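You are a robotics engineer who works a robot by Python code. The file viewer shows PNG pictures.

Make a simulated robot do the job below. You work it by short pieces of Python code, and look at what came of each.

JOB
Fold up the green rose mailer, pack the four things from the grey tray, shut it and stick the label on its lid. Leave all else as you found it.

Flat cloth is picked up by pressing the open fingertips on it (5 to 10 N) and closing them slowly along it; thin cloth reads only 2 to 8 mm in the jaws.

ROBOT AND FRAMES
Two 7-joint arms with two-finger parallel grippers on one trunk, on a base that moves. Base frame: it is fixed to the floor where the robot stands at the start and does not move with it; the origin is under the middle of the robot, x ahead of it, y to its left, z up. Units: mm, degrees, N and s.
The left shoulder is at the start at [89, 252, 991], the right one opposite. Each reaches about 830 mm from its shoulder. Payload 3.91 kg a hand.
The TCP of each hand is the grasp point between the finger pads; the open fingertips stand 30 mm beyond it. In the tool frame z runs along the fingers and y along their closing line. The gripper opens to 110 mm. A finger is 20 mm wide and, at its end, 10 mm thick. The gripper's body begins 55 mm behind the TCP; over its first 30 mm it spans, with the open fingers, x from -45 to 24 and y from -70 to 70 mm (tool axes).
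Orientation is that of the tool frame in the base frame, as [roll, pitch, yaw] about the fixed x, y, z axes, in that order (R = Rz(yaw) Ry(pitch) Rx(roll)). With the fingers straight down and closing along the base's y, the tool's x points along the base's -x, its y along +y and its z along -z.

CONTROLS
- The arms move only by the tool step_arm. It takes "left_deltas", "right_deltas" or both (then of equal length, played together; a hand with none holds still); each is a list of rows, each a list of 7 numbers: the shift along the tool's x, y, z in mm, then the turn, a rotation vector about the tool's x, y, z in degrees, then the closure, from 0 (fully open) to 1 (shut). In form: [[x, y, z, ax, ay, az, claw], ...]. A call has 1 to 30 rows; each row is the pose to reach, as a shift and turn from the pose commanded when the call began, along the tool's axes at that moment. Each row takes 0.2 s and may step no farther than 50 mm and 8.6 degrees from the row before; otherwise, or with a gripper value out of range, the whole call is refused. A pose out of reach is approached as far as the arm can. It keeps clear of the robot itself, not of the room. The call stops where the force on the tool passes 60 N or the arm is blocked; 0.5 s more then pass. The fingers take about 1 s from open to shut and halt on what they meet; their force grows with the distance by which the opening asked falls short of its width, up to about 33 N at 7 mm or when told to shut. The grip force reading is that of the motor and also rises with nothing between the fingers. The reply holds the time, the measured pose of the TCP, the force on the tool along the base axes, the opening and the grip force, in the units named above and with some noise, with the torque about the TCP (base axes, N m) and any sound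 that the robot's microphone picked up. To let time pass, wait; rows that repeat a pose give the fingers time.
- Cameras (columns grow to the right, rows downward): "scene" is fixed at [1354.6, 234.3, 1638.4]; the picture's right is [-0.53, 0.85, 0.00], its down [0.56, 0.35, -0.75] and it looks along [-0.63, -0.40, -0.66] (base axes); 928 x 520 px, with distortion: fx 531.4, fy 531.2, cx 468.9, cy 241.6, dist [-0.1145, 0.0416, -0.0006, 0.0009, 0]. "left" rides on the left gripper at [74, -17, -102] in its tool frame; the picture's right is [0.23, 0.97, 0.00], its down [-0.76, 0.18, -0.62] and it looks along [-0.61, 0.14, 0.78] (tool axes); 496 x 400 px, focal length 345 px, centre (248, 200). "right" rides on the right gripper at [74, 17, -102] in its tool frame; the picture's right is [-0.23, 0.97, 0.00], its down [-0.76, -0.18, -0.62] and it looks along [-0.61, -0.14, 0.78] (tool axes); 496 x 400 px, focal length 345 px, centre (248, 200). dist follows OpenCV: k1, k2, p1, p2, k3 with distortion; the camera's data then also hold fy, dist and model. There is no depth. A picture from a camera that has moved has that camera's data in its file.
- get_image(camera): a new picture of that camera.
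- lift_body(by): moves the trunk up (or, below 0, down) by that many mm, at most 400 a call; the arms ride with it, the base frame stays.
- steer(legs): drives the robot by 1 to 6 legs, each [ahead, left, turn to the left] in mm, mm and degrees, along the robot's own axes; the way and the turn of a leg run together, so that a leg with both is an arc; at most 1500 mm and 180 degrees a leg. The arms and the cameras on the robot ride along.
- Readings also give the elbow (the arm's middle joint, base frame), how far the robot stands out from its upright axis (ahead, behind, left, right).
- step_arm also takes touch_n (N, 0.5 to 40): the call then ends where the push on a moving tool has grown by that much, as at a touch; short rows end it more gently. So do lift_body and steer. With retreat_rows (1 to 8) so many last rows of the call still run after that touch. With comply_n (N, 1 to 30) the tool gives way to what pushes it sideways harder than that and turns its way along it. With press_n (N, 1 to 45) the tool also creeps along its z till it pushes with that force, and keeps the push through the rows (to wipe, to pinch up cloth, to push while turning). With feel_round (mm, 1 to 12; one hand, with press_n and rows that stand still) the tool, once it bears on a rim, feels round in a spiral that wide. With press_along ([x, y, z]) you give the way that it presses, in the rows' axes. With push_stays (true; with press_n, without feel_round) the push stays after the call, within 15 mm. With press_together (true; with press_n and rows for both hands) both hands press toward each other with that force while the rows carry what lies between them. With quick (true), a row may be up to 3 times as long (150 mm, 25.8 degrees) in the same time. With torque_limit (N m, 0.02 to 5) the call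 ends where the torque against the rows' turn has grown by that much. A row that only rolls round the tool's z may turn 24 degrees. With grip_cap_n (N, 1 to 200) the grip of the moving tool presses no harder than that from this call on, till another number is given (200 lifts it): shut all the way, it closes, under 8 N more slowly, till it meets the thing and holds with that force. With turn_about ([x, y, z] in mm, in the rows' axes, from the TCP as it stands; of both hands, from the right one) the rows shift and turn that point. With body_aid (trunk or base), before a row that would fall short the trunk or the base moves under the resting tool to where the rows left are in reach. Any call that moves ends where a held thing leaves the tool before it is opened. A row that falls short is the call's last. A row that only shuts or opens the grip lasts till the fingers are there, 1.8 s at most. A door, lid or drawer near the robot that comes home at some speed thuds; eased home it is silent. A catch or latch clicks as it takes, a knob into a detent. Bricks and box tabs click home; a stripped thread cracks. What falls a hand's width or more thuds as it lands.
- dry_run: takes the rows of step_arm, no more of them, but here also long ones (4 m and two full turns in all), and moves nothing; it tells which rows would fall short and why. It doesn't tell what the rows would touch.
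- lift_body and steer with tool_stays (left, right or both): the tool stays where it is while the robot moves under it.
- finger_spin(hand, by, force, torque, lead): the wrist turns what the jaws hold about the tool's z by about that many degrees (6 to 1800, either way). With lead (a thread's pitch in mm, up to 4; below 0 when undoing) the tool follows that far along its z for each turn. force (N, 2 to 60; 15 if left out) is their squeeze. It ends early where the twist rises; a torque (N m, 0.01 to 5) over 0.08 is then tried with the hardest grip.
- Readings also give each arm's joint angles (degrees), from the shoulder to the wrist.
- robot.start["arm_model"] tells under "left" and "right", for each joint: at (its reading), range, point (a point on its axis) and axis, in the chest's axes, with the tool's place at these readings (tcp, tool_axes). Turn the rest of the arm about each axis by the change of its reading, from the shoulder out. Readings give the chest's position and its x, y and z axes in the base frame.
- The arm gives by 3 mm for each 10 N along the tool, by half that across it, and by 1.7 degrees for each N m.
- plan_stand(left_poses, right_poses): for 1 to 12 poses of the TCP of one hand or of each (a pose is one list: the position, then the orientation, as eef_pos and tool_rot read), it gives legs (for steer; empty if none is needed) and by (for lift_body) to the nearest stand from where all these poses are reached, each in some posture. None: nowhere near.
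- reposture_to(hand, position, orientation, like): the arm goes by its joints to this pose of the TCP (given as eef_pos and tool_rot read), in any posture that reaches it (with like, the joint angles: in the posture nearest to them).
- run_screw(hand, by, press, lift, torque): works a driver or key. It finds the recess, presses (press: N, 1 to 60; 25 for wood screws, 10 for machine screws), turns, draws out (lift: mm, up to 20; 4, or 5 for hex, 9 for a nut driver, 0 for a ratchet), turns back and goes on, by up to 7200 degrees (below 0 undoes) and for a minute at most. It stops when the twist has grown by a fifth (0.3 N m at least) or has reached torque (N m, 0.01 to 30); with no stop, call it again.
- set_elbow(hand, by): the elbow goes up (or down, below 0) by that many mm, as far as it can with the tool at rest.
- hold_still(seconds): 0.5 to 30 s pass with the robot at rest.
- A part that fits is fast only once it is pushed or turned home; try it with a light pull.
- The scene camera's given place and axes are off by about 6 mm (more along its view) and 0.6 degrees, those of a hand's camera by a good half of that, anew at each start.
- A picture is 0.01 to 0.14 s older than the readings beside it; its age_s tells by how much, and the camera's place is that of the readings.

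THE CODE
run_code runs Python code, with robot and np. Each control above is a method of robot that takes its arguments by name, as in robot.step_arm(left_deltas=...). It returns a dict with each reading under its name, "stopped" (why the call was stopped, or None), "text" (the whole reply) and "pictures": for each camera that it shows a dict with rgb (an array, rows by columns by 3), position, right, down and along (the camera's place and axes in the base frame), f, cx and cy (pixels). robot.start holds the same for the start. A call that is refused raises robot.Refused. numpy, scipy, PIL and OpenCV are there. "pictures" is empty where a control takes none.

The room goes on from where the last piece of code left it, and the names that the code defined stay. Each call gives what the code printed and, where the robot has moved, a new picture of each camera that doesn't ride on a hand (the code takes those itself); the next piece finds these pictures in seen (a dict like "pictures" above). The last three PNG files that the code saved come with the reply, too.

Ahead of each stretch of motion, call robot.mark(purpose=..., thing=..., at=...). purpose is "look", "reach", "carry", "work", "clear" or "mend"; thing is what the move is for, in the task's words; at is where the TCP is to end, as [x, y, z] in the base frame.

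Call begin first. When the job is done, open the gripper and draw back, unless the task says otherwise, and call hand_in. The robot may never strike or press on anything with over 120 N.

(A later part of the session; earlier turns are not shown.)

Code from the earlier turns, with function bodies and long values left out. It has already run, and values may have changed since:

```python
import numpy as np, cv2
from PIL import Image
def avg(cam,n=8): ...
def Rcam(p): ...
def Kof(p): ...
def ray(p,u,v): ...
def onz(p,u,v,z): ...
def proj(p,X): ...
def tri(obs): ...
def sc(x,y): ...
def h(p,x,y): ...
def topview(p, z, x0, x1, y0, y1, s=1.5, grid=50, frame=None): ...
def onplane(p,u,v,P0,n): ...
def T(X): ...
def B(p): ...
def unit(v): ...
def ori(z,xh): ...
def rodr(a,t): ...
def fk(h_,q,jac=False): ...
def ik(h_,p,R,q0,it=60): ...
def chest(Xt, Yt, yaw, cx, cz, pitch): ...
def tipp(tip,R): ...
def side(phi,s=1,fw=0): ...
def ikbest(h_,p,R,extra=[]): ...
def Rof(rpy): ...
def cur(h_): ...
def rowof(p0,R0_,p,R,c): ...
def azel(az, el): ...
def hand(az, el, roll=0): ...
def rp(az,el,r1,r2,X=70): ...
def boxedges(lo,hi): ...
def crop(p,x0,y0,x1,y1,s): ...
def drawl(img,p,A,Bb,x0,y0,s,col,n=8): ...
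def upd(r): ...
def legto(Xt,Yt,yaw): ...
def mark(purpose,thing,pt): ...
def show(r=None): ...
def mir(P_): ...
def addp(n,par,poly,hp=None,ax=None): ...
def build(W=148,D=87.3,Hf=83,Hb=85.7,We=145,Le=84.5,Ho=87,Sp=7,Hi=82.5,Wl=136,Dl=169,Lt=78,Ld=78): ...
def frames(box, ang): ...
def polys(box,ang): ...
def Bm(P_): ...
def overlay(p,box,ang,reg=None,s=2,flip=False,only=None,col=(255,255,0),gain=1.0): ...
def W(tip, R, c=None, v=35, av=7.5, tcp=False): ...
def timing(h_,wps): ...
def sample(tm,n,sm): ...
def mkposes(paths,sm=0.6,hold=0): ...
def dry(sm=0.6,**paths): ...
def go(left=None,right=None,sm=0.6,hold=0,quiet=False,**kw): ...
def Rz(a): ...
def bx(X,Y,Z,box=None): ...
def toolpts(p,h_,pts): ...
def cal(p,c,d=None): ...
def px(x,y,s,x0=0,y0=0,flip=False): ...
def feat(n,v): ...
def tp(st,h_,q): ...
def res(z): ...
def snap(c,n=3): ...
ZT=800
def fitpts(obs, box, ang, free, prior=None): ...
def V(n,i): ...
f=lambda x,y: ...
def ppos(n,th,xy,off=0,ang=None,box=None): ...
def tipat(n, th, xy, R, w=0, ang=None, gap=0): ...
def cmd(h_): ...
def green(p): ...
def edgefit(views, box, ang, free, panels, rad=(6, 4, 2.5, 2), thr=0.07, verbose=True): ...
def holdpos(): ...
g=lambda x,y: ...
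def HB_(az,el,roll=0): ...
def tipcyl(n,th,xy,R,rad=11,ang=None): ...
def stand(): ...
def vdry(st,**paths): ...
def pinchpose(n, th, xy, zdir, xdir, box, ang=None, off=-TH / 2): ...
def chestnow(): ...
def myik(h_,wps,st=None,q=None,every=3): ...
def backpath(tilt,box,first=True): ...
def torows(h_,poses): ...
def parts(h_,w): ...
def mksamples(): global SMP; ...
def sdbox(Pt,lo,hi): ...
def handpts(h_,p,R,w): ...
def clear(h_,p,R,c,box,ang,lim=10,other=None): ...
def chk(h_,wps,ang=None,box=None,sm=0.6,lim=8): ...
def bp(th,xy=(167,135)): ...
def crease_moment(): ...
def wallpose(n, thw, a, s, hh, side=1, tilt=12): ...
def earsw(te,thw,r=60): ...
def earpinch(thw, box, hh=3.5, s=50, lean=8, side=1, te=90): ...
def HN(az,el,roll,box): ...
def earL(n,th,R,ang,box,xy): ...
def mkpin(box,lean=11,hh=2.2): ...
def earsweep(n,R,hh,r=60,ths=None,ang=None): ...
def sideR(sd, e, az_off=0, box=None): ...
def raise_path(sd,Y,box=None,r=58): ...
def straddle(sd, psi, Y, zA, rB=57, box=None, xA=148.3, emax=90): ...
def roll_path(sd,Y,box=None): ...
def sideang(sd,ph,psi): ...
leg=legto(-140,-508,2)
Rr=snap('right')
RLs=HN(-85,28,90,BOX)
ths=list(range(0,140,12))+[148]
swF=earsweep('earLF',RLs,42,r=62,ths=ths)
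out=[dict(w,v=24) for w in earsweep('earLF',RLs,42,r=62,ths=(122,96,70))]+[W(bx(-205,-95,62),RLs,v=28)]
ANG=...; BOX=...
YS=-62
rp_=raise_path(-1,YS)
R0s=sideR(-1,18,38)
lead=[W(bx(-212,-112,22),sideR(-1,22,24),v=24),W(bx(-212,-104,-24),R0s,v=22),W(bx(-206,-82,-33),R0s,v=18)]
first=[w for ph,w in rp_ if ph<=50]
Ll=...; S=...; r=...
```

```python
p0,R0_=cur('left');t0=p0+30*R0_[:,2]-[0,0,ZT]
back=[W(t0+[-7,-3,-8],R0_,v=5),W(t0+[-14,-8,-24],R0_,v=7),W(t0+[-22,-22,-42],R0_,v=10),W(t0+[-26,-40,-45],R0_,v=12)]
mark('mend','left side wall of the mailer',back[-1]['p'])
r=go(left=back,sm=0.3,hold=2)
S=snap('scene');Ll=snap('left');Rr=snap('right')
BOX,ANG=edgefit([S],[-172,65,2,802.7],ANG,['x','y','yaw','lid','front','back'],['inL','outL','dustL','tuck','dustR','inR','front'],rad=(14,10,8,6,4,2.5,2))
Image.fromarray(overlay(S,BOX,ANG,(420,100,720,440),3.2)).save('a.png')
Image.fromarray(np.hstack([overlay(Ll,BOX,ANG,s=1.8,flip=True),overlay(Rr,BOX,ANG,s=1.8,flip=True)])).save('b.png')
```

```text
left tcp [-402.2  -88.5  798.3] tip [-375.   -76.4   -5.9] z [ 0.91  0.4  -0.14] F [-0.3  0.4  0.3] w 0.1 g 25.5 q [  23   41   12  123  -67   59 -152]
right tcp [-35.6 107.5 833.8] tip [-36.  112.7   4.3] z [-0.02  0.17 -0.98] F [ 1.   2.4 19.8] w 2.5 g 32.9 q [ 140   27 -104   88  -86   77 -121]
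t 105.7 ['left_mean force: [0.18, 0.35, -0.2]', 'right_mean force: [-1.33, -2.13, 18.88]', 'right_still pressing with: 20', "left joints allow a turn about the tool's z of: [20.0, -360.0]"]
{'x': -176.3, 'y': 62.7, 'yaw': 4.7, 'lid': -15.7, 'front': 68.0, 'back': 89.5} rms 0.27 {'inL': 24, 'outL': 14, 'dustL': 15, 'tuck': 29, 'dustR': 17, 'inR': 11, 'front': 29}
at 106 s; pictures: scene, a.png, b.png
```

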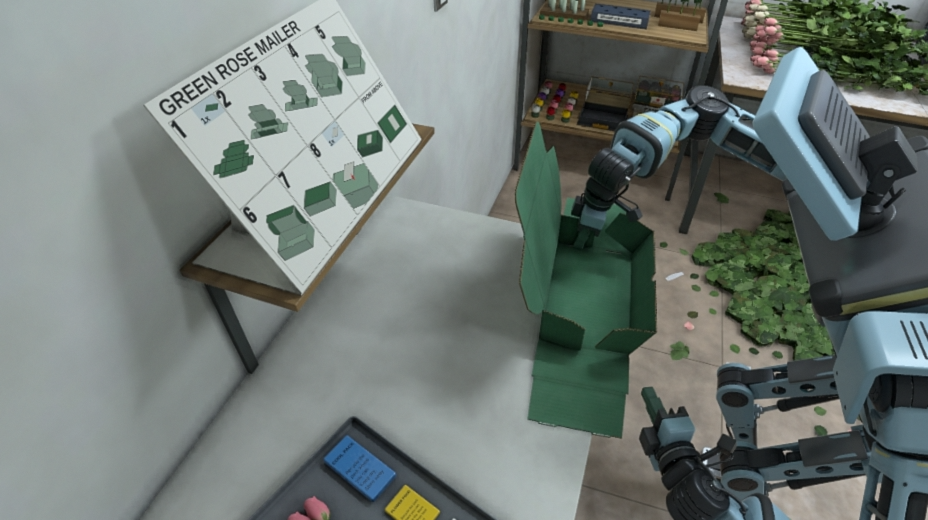

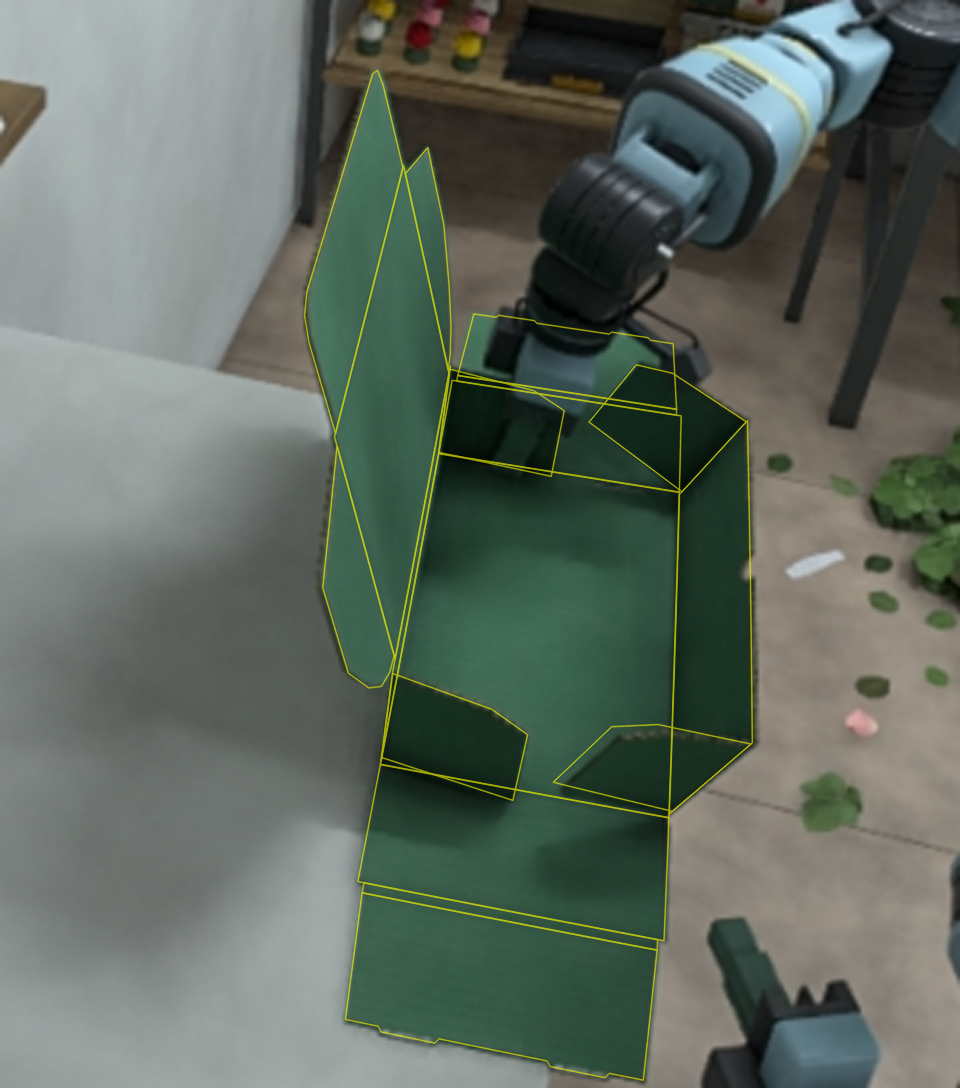

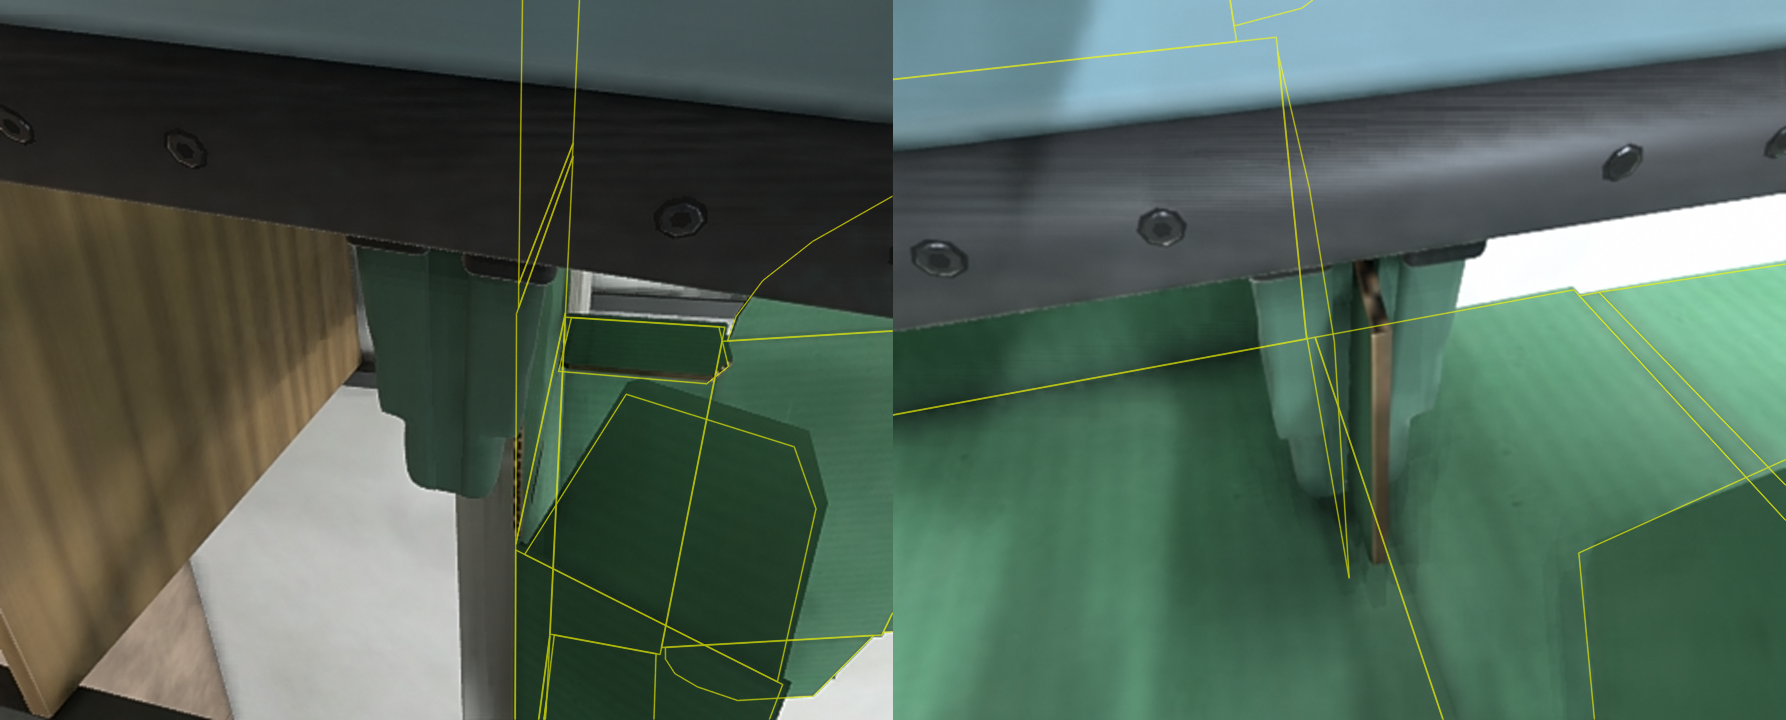

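```python
ANG.update(earLF=80,earLB=79,earRB=90)
RE=Rz(BOX[2])@ori(azel(-60,55),[0,-1,0])
ths=[72,84,96,108,120,132,144,156,166,174]
sw=earsweep('earLB',RE,44,r=62,ths=ths)
lead=[W(bx(-222,-118,50),sideR(-1,25,30),v=32),W(bx(-205,-30,92),RE),W(bx(-188,22,58),RE,v=28)]
chk('left',lead+sw[:1],lim=8)
for th,w in zip(ths,sw): print(th,clear('left',w['p'],w['R'],1,BOX,dict(ANG,earLB=th)))
dry(left=lead+sw)
```

```text
11 [-174.   38.   45.] {'fing:earLB': 7}
72 {'fing:earLB': 2}
84 {'fing:earLB': 2}
96 {'fing:earLB': 1}
108 {'fing:earLB': 1}
120 {'fing:earLB': 2}
132 {'fing:earLB': 2}
144 {'fing:earLB': 2}
156 {'fing:earLB': 2}
166 {'fing:earLB': 2}
174 {'fing:back': 10, 'fing:earLB': 2, 'body:dustL': 9}
dry 19 every row is in reach
at 106 s; pictures: scene
```

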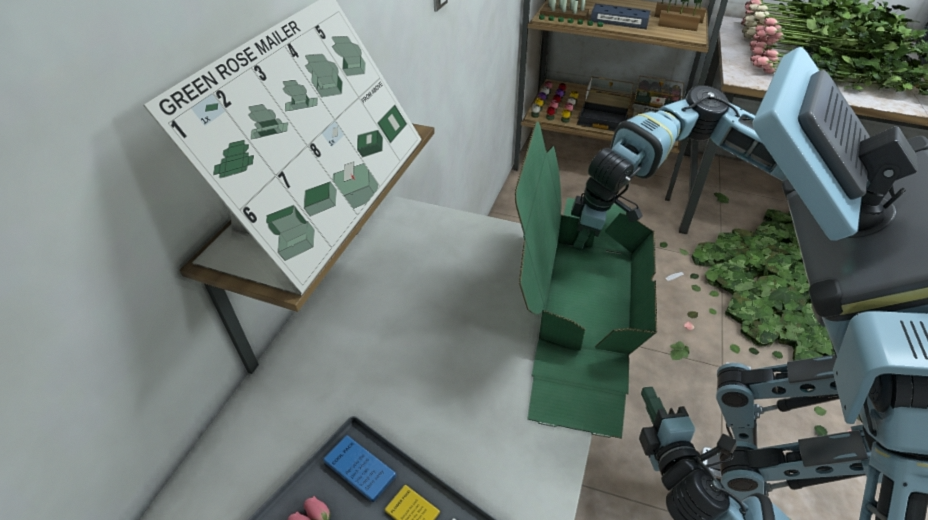

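```python
def repress(h_,N):
    p0,R0_=cur(h_);return go(**{h_:[dict(p=p0,R=R0_,c=None,v=10,av=5,t=3)]},press_n=N,push_stays=True,press_along=[float(v) for v in R0_.T@[0,0,-1]],quiet=True)
mark('mend','left back ear of the mailer',sw[-1]['p'])
repress('right',30)
r=go(left=lead+sw,sm=0.45,hold=4)
S=snap('scene');Ll=snap('left')
B2,_=edgefit([S],BOX,ANG,['x','y','yaw','front'],['inL','outL','dustL','tuck','dustR','inR','front'],rad=(10,8,6,4,2.5,2))
a=dict(ANG,earLB=170)
Image.fromarray(overlay(S,B2,a,(480,180,720,460),4)).save('a.png')
Image.fromarray(overlay(Ll,B2,a,s=2,flip=True)).save('b.png')
```

```text
left tcp [-279.5  113.9  864.4] tip [-265.4  123.6   39.7] z [ 0.47  0.32 -0.82] F [-1.3 -4.2  0.5] w 0.1 g 25.6 q [ 100   29  -46   94 -109   86 -122]
right tcp [-35.9 107.5 833.6] tip [-36.3 112.8   4.1] z [-0.01  0.18 -0.98] F [ 2.   1.6 28.2] w 2.5 g 32.9 q [ 140   27 -104   88  -86   77 -121]
t 111.3 ['left_mean force: [-0.43, 3.62, 0.0]', 'right_mean force: [-1.44, -2.13, 27.93]', 'right_still pressing with: 30', "left joints allow a turn about the tool's z of: [50.0, -310.0]"]
{'x': -175.0, 'y': 63.5, 'yaw': 4.3, 'front': 68.0} rms 0.29 {'inL': 23, 'outL': 7, 'dustL': 17, 'tuck': 28, 'dustR': 17, 'inR': 10, 'front': 26}
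at 111 s; pictures: scene, a.png, b.png
```

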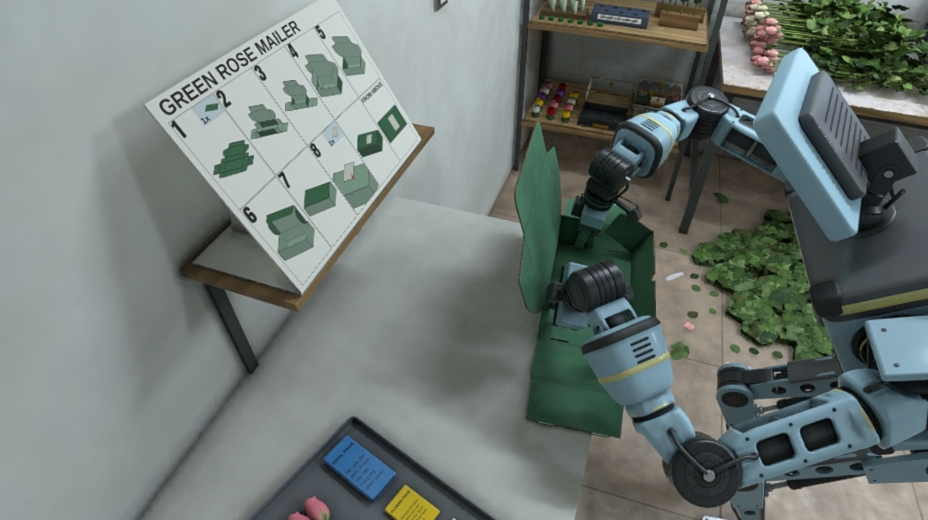

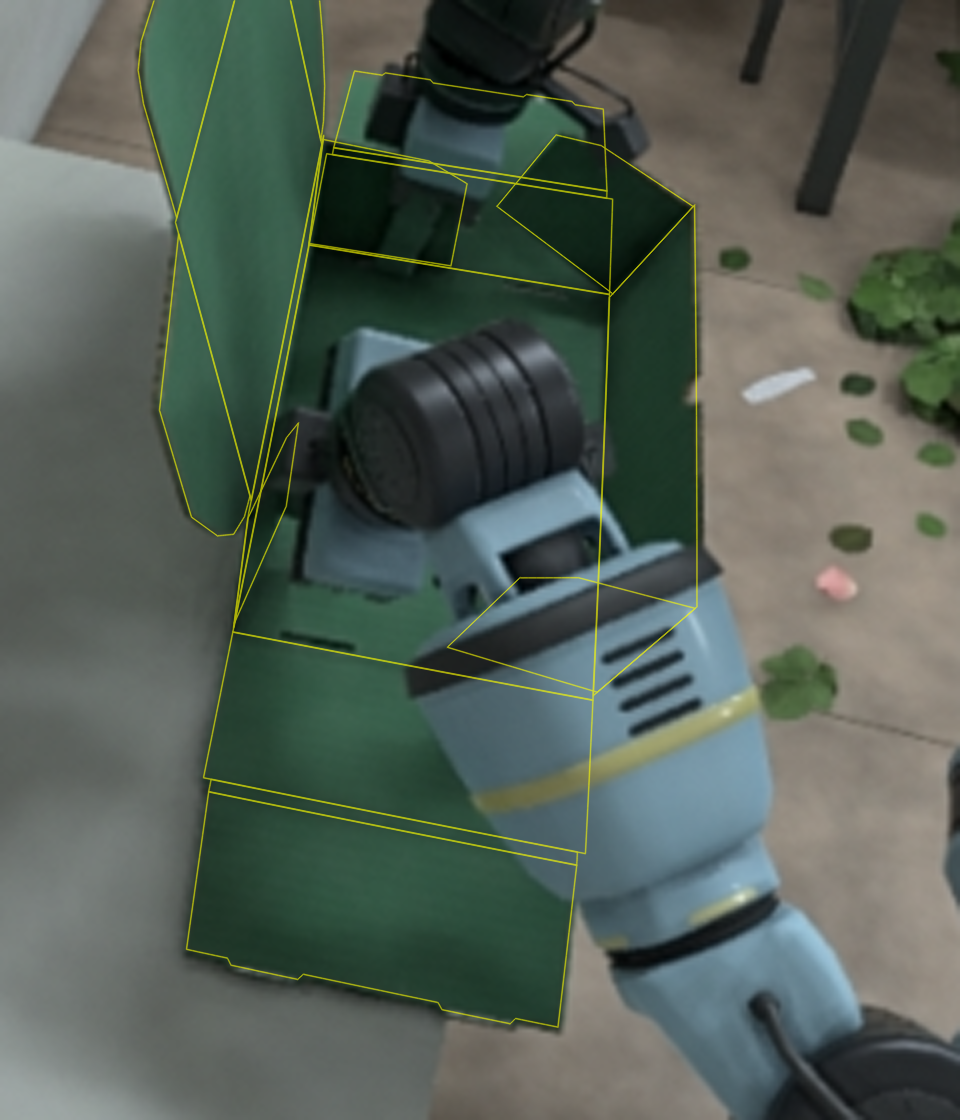

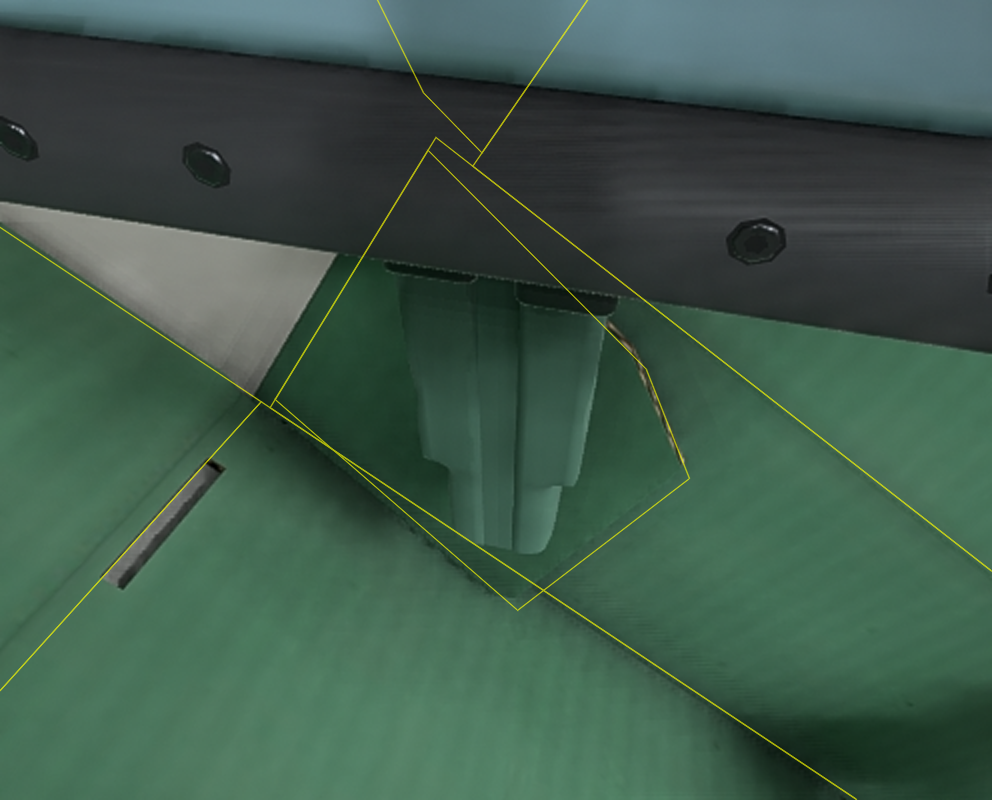

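```python
L170=Ll;BOX=B2
out=[dict(w,v=13) for w in earsweep('earLB',RE,44,r=62,ths=[160,145,130,115,100,88,78])]+[W(bx(-185,15,62),RE,v=15)]
mark('clear','left back ear of the mailer',out[-1]['p'])
r=go(left=out,sm=0.35,hold=1)
S=snap('scene');Ll=snap('left')
a=dict(ANG,earLB=90)
Image.fromarray(overlay(S,BOX,a,(480,180,720,460),4)).save('a.png')
Image.fromarray(overlay(Ll,BOX,a,s=2.5,flip=True,gain=1.5)).save('b.png')
```

```text
left tcp [-374.2   56.8  888.9] tip [-359.9   66.9   64.5] z [ 0.48  0.34 -0.81] F [-0.8 -0.3 -0.7] w 0.1 g 25.7 q [  95   46  -37  107  -99   88 -124]
right tcp [-36.  107.4 833.6] tip [-36.4 112.7   4.1] z [-0.01  0.18 -0.98] F [ 1.6  0.7 28.7] w 2.5 g 33.2 q [ 140   26 -104   88  -86   77 -121]
t 113.9 ['right_still pressing with: 30', "left joints allow a turn about the tool's z of: [50.0, -300.0]"]
at 114 s; pictures: scene, a.png, b.png
```

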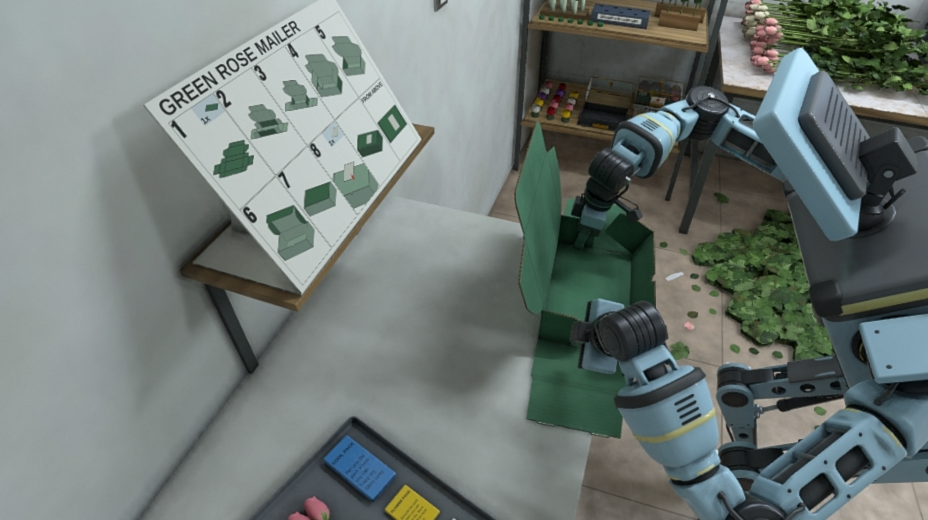

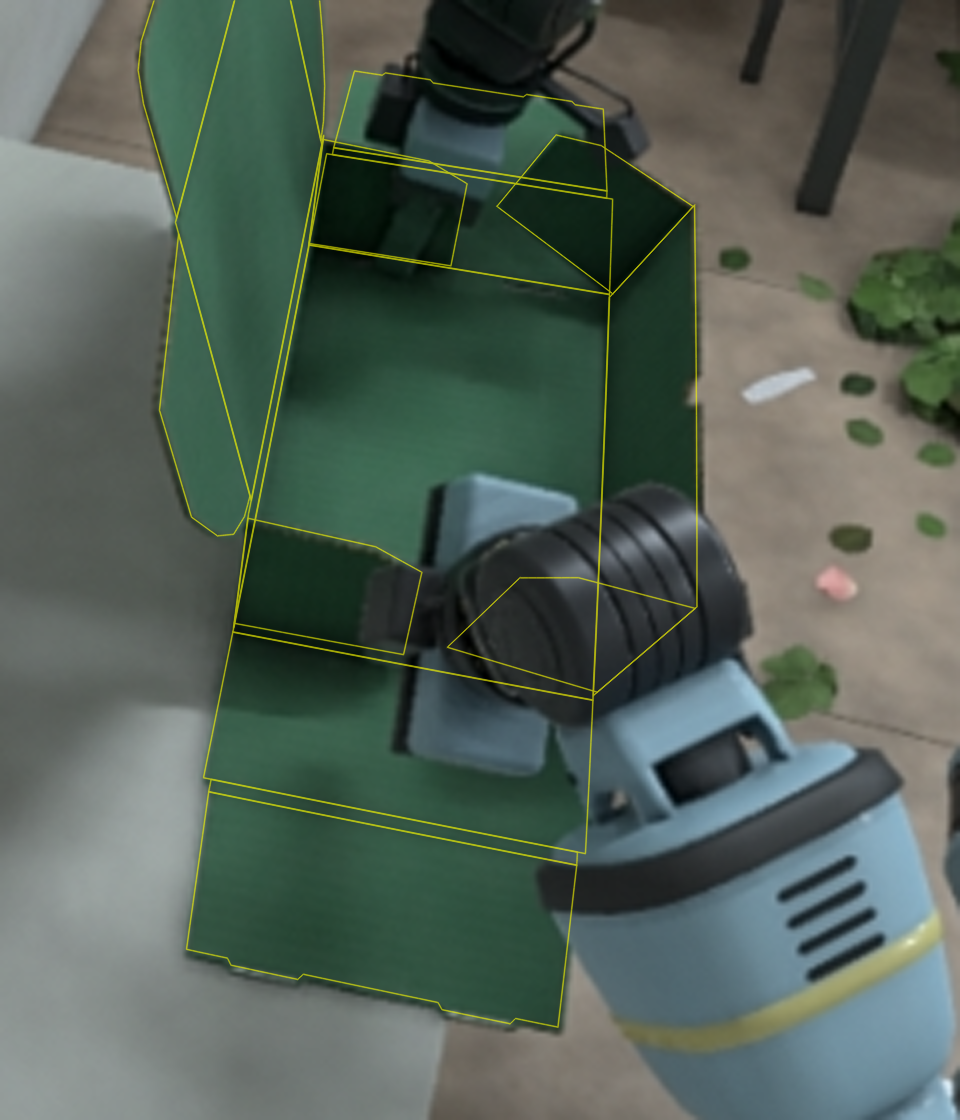

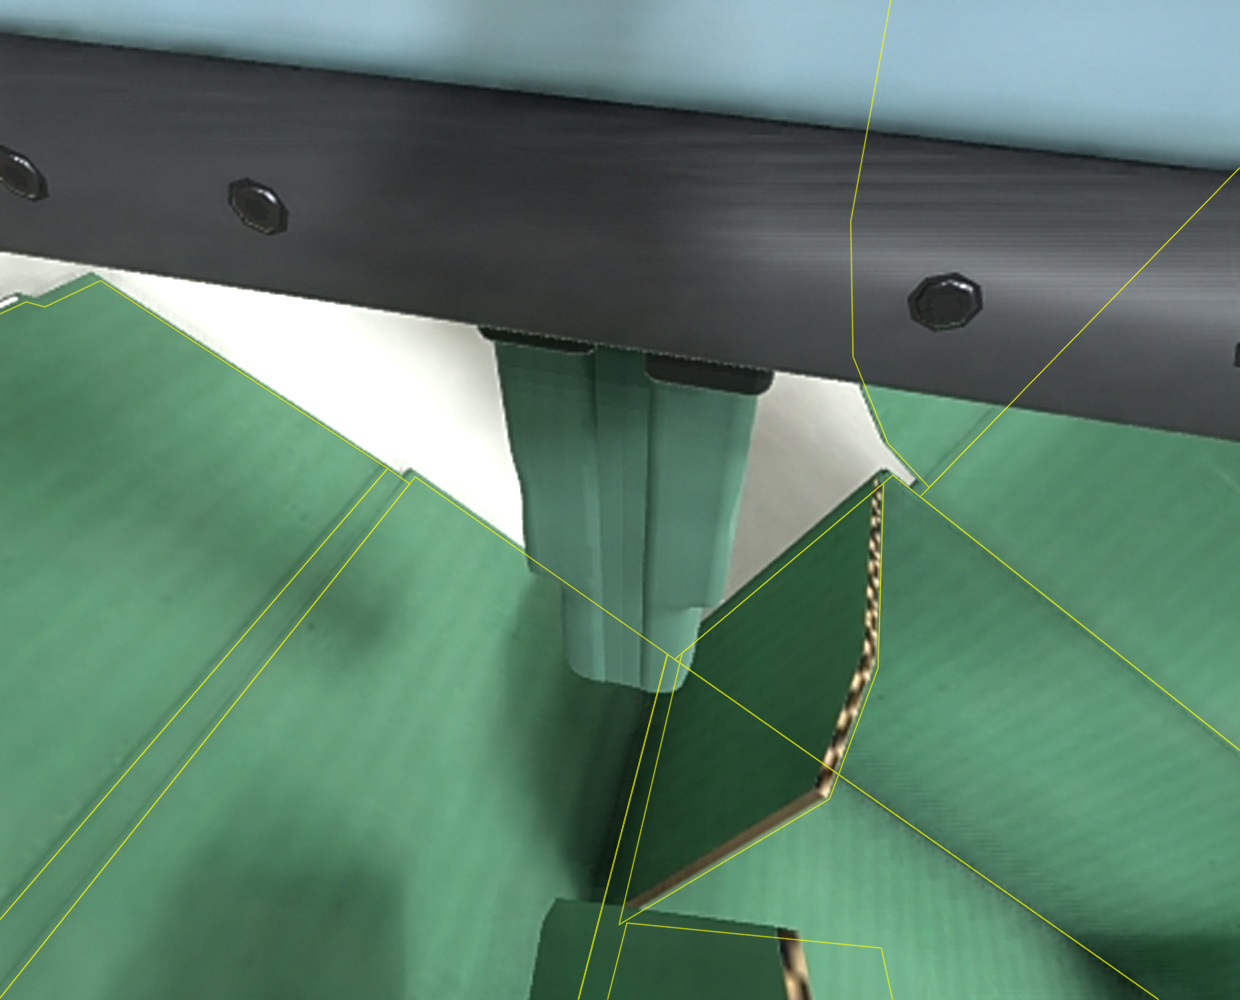

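```python
build(W=148.5,D=87.6,Hf=83.3,Hb=85,We=145.4,Le=83,Ho=87.2,Sp=6.3,Hi=82.6,Wl=136.3,Dl=169.3)
TH=1.35;WW=148.5;WE=145.4;SP=6.3
_T=TH;TH=0;mksamples();TH=_T
BOX=[BOX[0],BOX[1],BOX[2],801.35];ANG.update(earLB=90)
BOX,ANG=edgefit([S,Ll],BOX,ANG,['x','y','yaw','front','lid'],['inL','outL','dustL','tuck','dustR','inR','front'],rad=(4,2.5,2))
Image.fromarray(overlay(Ll,BOX,ANG,s=2,flip=True,gain=1.5)).save('c.png')
def raise_path(sd,Y,box=None,r=58,tab=None):
    n='outR' if sd>0 else 'outL';out=[]
    for ph,e,ao in tab or [(-22,18,38),(-10,18,38),(5,17,36),(20,14,30),(35,11,22),(50,8,14),(65,5,7),(78,3,2),(89,2,0)]:
        R_=sideR(sd,e,ao,box);c,nn=ppos(n,ph,(sd*(WW+r),Y),-TH,box=box)
        out.append((ph,W(c-R_[:,0]*9*np.clip(nn@R_[:,0]*4,-1,1)-R_[:,1]*8*np.clip(nn@R_[:,1]*4,-1,1),R_,1.0,v=14,av=6)))
    return out
def straddle(sd,psi,Y,zA,rB=57,box=None,xA=WW+1.4):
    box=box or BOX;ps=np.radians(psi)
    sp=np.array([WW-SP*np.sin(ps/2),88.5+SP*np.cos(ps/2)])
    PB=sp+rB*np.array([-np.sin(ps),np.cos(ps)])+1.4*np.array([np.cos(ps),np.sin(ps)]);PA=np.array([xA,zA])
    d=PB-PA;w=np.linalg.norm(d);e=np.degrees(np.arctan2(-d[0],d[1]));m=(PA+PB)/2
    return W(bx(sd*m[0],Y,m[1],box),sideR(sd,e,0,box),float(np.clip(1-w/110,0,1)),v=12,av=6.5),e,w
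YS=-66
rp_=raise_path(-1,YS,tab=[(-24,15,34),(-10,15,34),(5,14,32),(20,12,27),(35,10,20),(50,8,13),(65,5,7),(78,3,2),(89,2,0)])
R0s=sideR(-1,15,34)
lead=[W(bx(-212,-50,70),sideR(-1,40,30),v=30),W(bx(-216,-112,35),sideR(-1,22,32),v=28),W(bx(-214,-108,-24),R0s,v=24),W(bx(-206,-86,-36),R0s,v=18)]
chk('left',lead+[rp_[0][1]],sm=0.4,lim=6)
for ph,w in rp_[:4]: print(ph,clear('left',w['p'],w['R'],1,BOX,dict(ANG,**sideang(-1,max(0,ph),0)),lim=12))
dry(left=lead+[w for _,w in rp_])
```

```text
{'x': -174.2, 'y': 63.9, 'yaw': 4.3, 'front': 67.8, 'lid': -15.6} rms 0.47 {'inL': 30, 'outL': 12, 'dustL': 18, 'tuck': 29, 'dustR': 16, 'inR': 11, 'front': 19}
11 [-198.  -74.  -31.] {'fing:outL': 5, 'body:inL': 0}
-24 {'fing:outL': 5, 'fing:spL': 6, 'fing:inL': 7, 'body:inL': 0}
-10 {'fing:outL': -7, 'fing:spL': -5, 'fing:inL': -2, 'body:inL': 0}
5 {'fing:outL': -5, 'fing:spL': -4, 'fing:inL': -3, 'body:inL': -6, 'fing:table': 9}
20 {'fing:outL': -3, 'fing:spL': -3, 'fing:inL': -3, 'body:inL': -2, 'fing:table': 7}
dry 21 every row is in reach
at 114 s; pictures: scene, c.png
```

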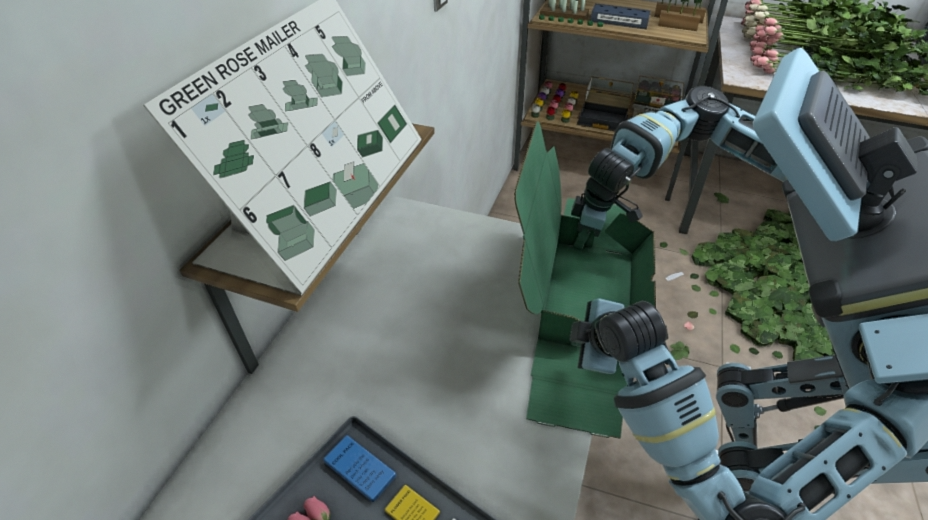

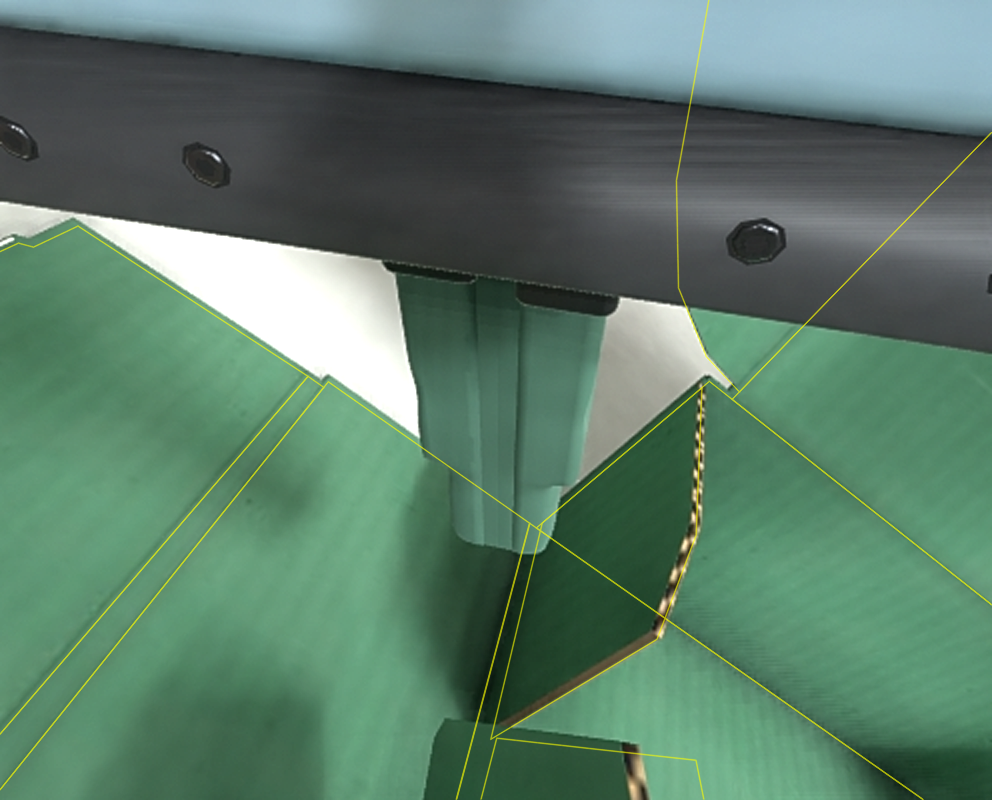

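```python
rp_=raise_path(-1,YS,tab=[(-20,10,50),(-8,10,50),(5,10,50),(20,9,48),(35,8,40),(50,6,28),(65,4,15),(78,3,5),(89,2,0)])
R0s=sideR(-1,10,50)
lead=[W(bx(-212,-50,70),sideR(-1,40,35),v=30),W(bx(-212,-112,38),sideR(-1,18,46),v=28),W(bx(-210,-110,-20),R0s,v=24),W(bx(-204,-90,-31),R0s,v=18)]
chk('left',lead+[rp_[0][1]],sm=0.4,lim=6)
for ph,w in rp_: print(ph,clear('left',w['p'],w['R'],1,BOX,dict(ANG,**sideang(-1,max(0,ph),0)),lim=12))
if dry(left=lead+[w for _,w in rp_]):
    mark('reach','left side wall of the mailer',rp_[0][1]['p'])
    r=go(left=lead+[rp_[0][1]],sm=0.4)
    mark('work','left side wall of the mailer',rp_[-1][1]['p'])
    r=go(left=[w for ph,w in rp_ if -20<ph<=35],sm=0.3,hold=2,touch_n=5)
    S=snap('scene');Ll=snap('left')
    a=dict(ANG,**sideang(-1,35,0))
    Image.fromarray(overlay(S,BOX,a,(480,180,720,460),4)).save('a.png')
    Image.fromarray(overlay(Ll,BOX,a,s=2,flip=True)).save('b.png')
```

```text
-20 {'fing:outL': 8}
-8 {'fing:outL': -4, 'fing:spL': 4, 'fing:inL': 9}
5 {'fing:outL': -6, 'fing:spL': -3, 'fing:inL': 2, 'fing:table': 12}
20 {'fing:outL': -4, 'fing:spL': -2, 'fing:inL': 0, 'fing:table': 8}
35 {'fing:outL': 1, 'fing:spL': 6, 'fing:inL': 9, 'body:inL': 12}
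50 {'fing:outL': 1}
65 {'fing:outL': 1}
78 {'fing:earLF': 8, 'fing:outL': 1, 'body:table': 3, 'wrist:table': 7}
89 {'fing:earLF': -2, 'fing:outL': 1, 'body:table': 3}
dry 25 left hand would fall short: row 8 (row 8: joint 4 at its end (1 is at the shoulder); short by 9.0 mm and 2.0 degrees; another posture of the arm reaches the last pose; with body_aid the robot looks for a place from which the rows are in reach)
at 114 s; pictures: scene
```

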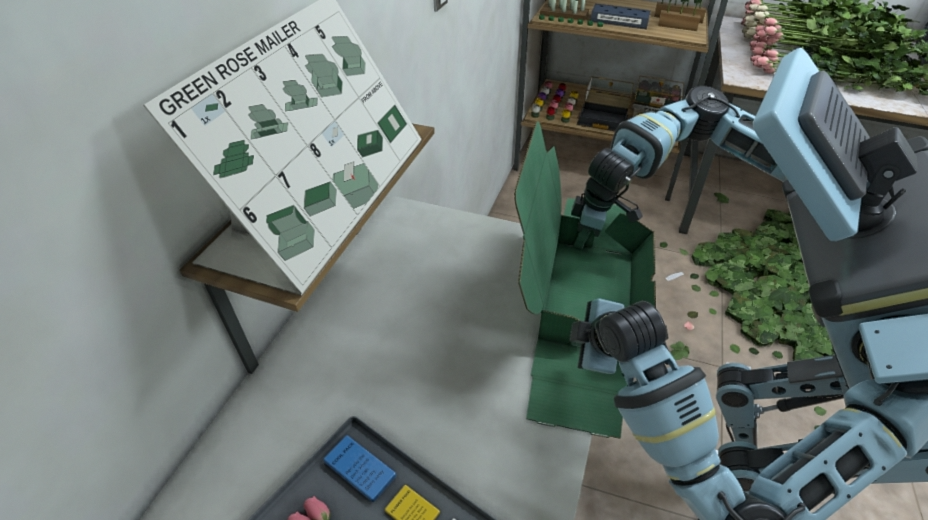

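```python
rp_=raise_path(-1,YS,tab=[(-20,10,48),(-8,10,48),(5,10,48),(20,10,46),(35,10,39),(50,10,28),(65,10,15),(78,10,5),(88,10,0)])
R0s=sideR(-1,10,48)
lead=[W(bx(-212,-50,68),sideR(-1,38,28),v=30),W(bx(-212,-106,32),sideR(-1,14,36),v=28),W(bx(-210,-108,-20),sideR(-1,10,45),v=24),W(bx(-204,-90,-31),R0s,v=18)]
chk('left',lead+[rp_[0][1]],sm=0.4,lim=6)
for ph,w in rp_: print(ph,clear('left',w['p'],w['R'],1,BOX,dict(ANG,**sideang(-1,max(0,ph),0)),lim=10))
if dry(left=lead+[w for _,w in rp_]):
    mark('reach','left side wall of the mailer',rp_[0][1]['p'])
    r=go(left=lead+[rp_[0][1]],sm=0.4)
    mark('work','left side wall of the mailer',rp_[-1][1]['p'])
    r=go(left=[w for ph,w in rp_ if -20<ph<=35],sm=0.3,hold=2,touch_n=5)
    S=snap('scene');Ll=snap('left')
    a=dict(ANG,**sideang(-1,35,0))
    Image.fromarray(overlay(S,BOX,a,(480,180,720,460),4)).save('a.png')
    Image.fromarray(overlay(Ll,BOX,a,s=2,flip=True)).save('b.png')
```

```text
-20 {'fing:outL': 7}
-8 {'fing:outL': -4, 'fing:spL': 3, 'fing:inL': 8}
5 {'fing:outL': -6, 'fing:spL': -4, 'fing:inL': 1}
20 {'fing:outL': -3, 'fing:spL': -2, 'fing:inL': -1, 'fing:table': 8}
35 {'fing:outL': 1, 'fing:spL': 4, 'fing:inL': 7, 'body:inL': 9}
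50 {'fing:outL': 1}
65 {'fing:outL': 1}
78 {'fing:earLF': 8, 'fing:outL': 1, 'body:table': 9}
88 {'fing:earLF': -1, 'fing:outL': 1}
dry 23 every row is in reach
left tcp [-383.9  -46.3  777.8] tip [-365.7  -23.1  -27.5] z [ 0.61  0.77 -0.18] F [ 0.2  0.1 -1.4] w 0.1 g 25.9 q [  21   42    0  133 -114   30 -113]
right tcp [-36.  107.4 833.6] tip [-36.5 112.7   4.1] z [-0.02  0.18 -0.98] F [ 2.   3.3 30.1] w 2.5 g 33.4 q [ 140   26 -104   88  -86   77 -121]
t 116.8 ['right_still pressing with: 30', "left joints allow a turn about the tool's z of: [120.0, -270.0]"]
left tcp [-397.2  -33.1  829.7] tip [-375.9  -12.6   24.3] z [ 0.71  0.68 -0.18] F [-0.9 -1.2 -3. ] w 0.1 g 25.5 q [  29   51    2  131  -94   34 -120]
right tcp [-35.3 107.4 833.7] tip [-36.6 112.7   4.2] z [-0.04  0.18 -0.98] F [ 3.8  1.6 29.6] w 2.5 g 33.1 q [ 140   27 -104   88  -86   76 -121]
t 119.6 ['left_mean force: [0.37, 1.31, -3.04]', 'right_mean force: [-3.73, -3.31, 30.11]', 'right_still pressing with: 30', "left joints allow a turn about the tool's z of: [50.0, -300.0]"]
at 120 s; pictures: scene, a.png, b.png
```

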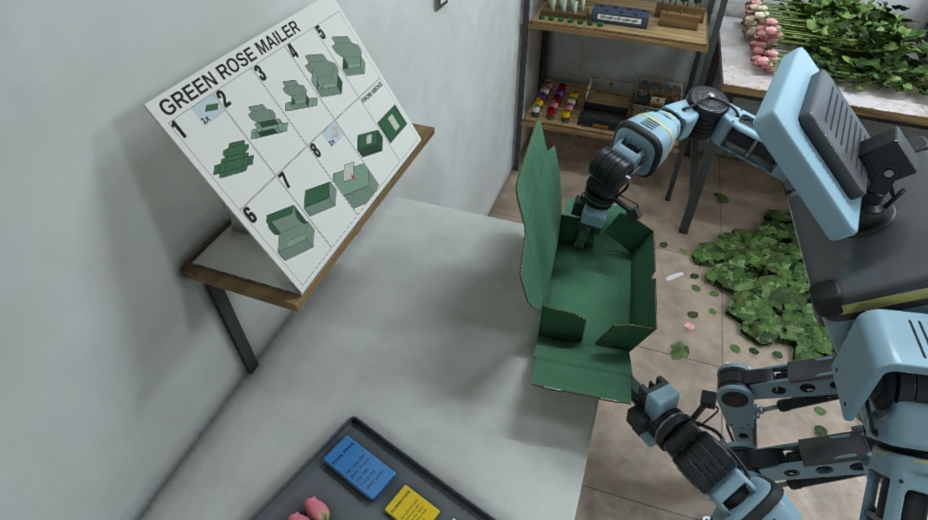

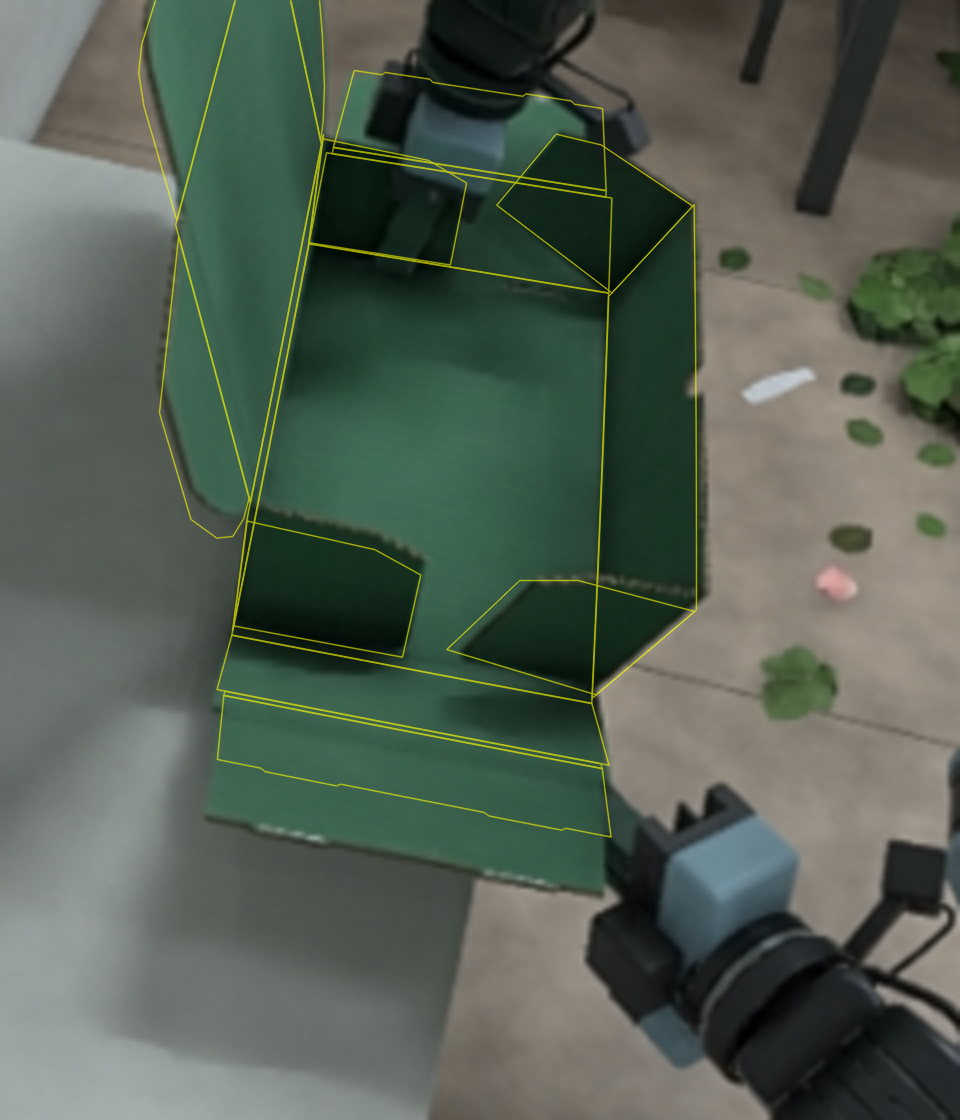

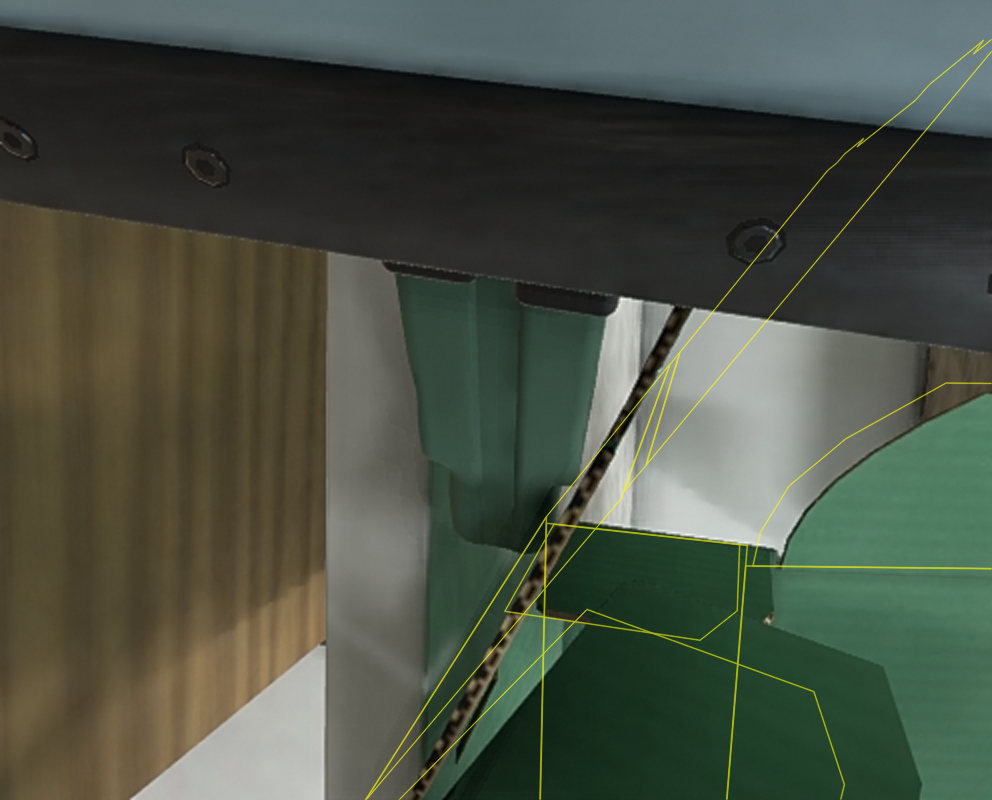

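```python
r=go(left=[w for ph,w in rp_ if ph>35],sm=0.3,hold=3,touch_n=7)
S=snap('scene');Ll=snap('left')
a=dict(ANG,earLF=90,**sideang(-1,88,0))
Image.fromarray(overlay(S,BOX,a,(480,180,720,460),4)).save('a.png')
Image.fromarray(overlay(Ll,BOX,a,s=2,flip=True)).save('b.png')
```

```text
STOPPED: stopped in row 4 (left hand): the force on the tool changed by as much as was asked; the commanded pose now lies on the row's line, as far along as the tool got
left tcp [-386.6  -25.9  844.1] tip [-361.7  -10.    38.9] z [ 0.83  0.53 -0.17] F [-1.8 -2.2 -1.2] w 0.1 g 25.9 q [  38   50   -1  124  -77   44 -135]
right tcp [-36.  107.2 833.6] tip [-37.  112.5   4.1] z [-0.03  0.18 -0.98] F [ 0.1  3.  30.4] w 3.0 g 33.4 q [ 140   27 -104   88  -86   76 -121]
t 121.3 ['right_still pressing with: 30', "left joints allow a turn about the tool's z of: [40.0, -360.0]", "stopped in row 4 (left hand): the force on the tool changed by as much as was asked; the commanded pose now lies on the row's line, as far along as the tool got"]
at 121 s; pictures: scene, a.png, b.png
```

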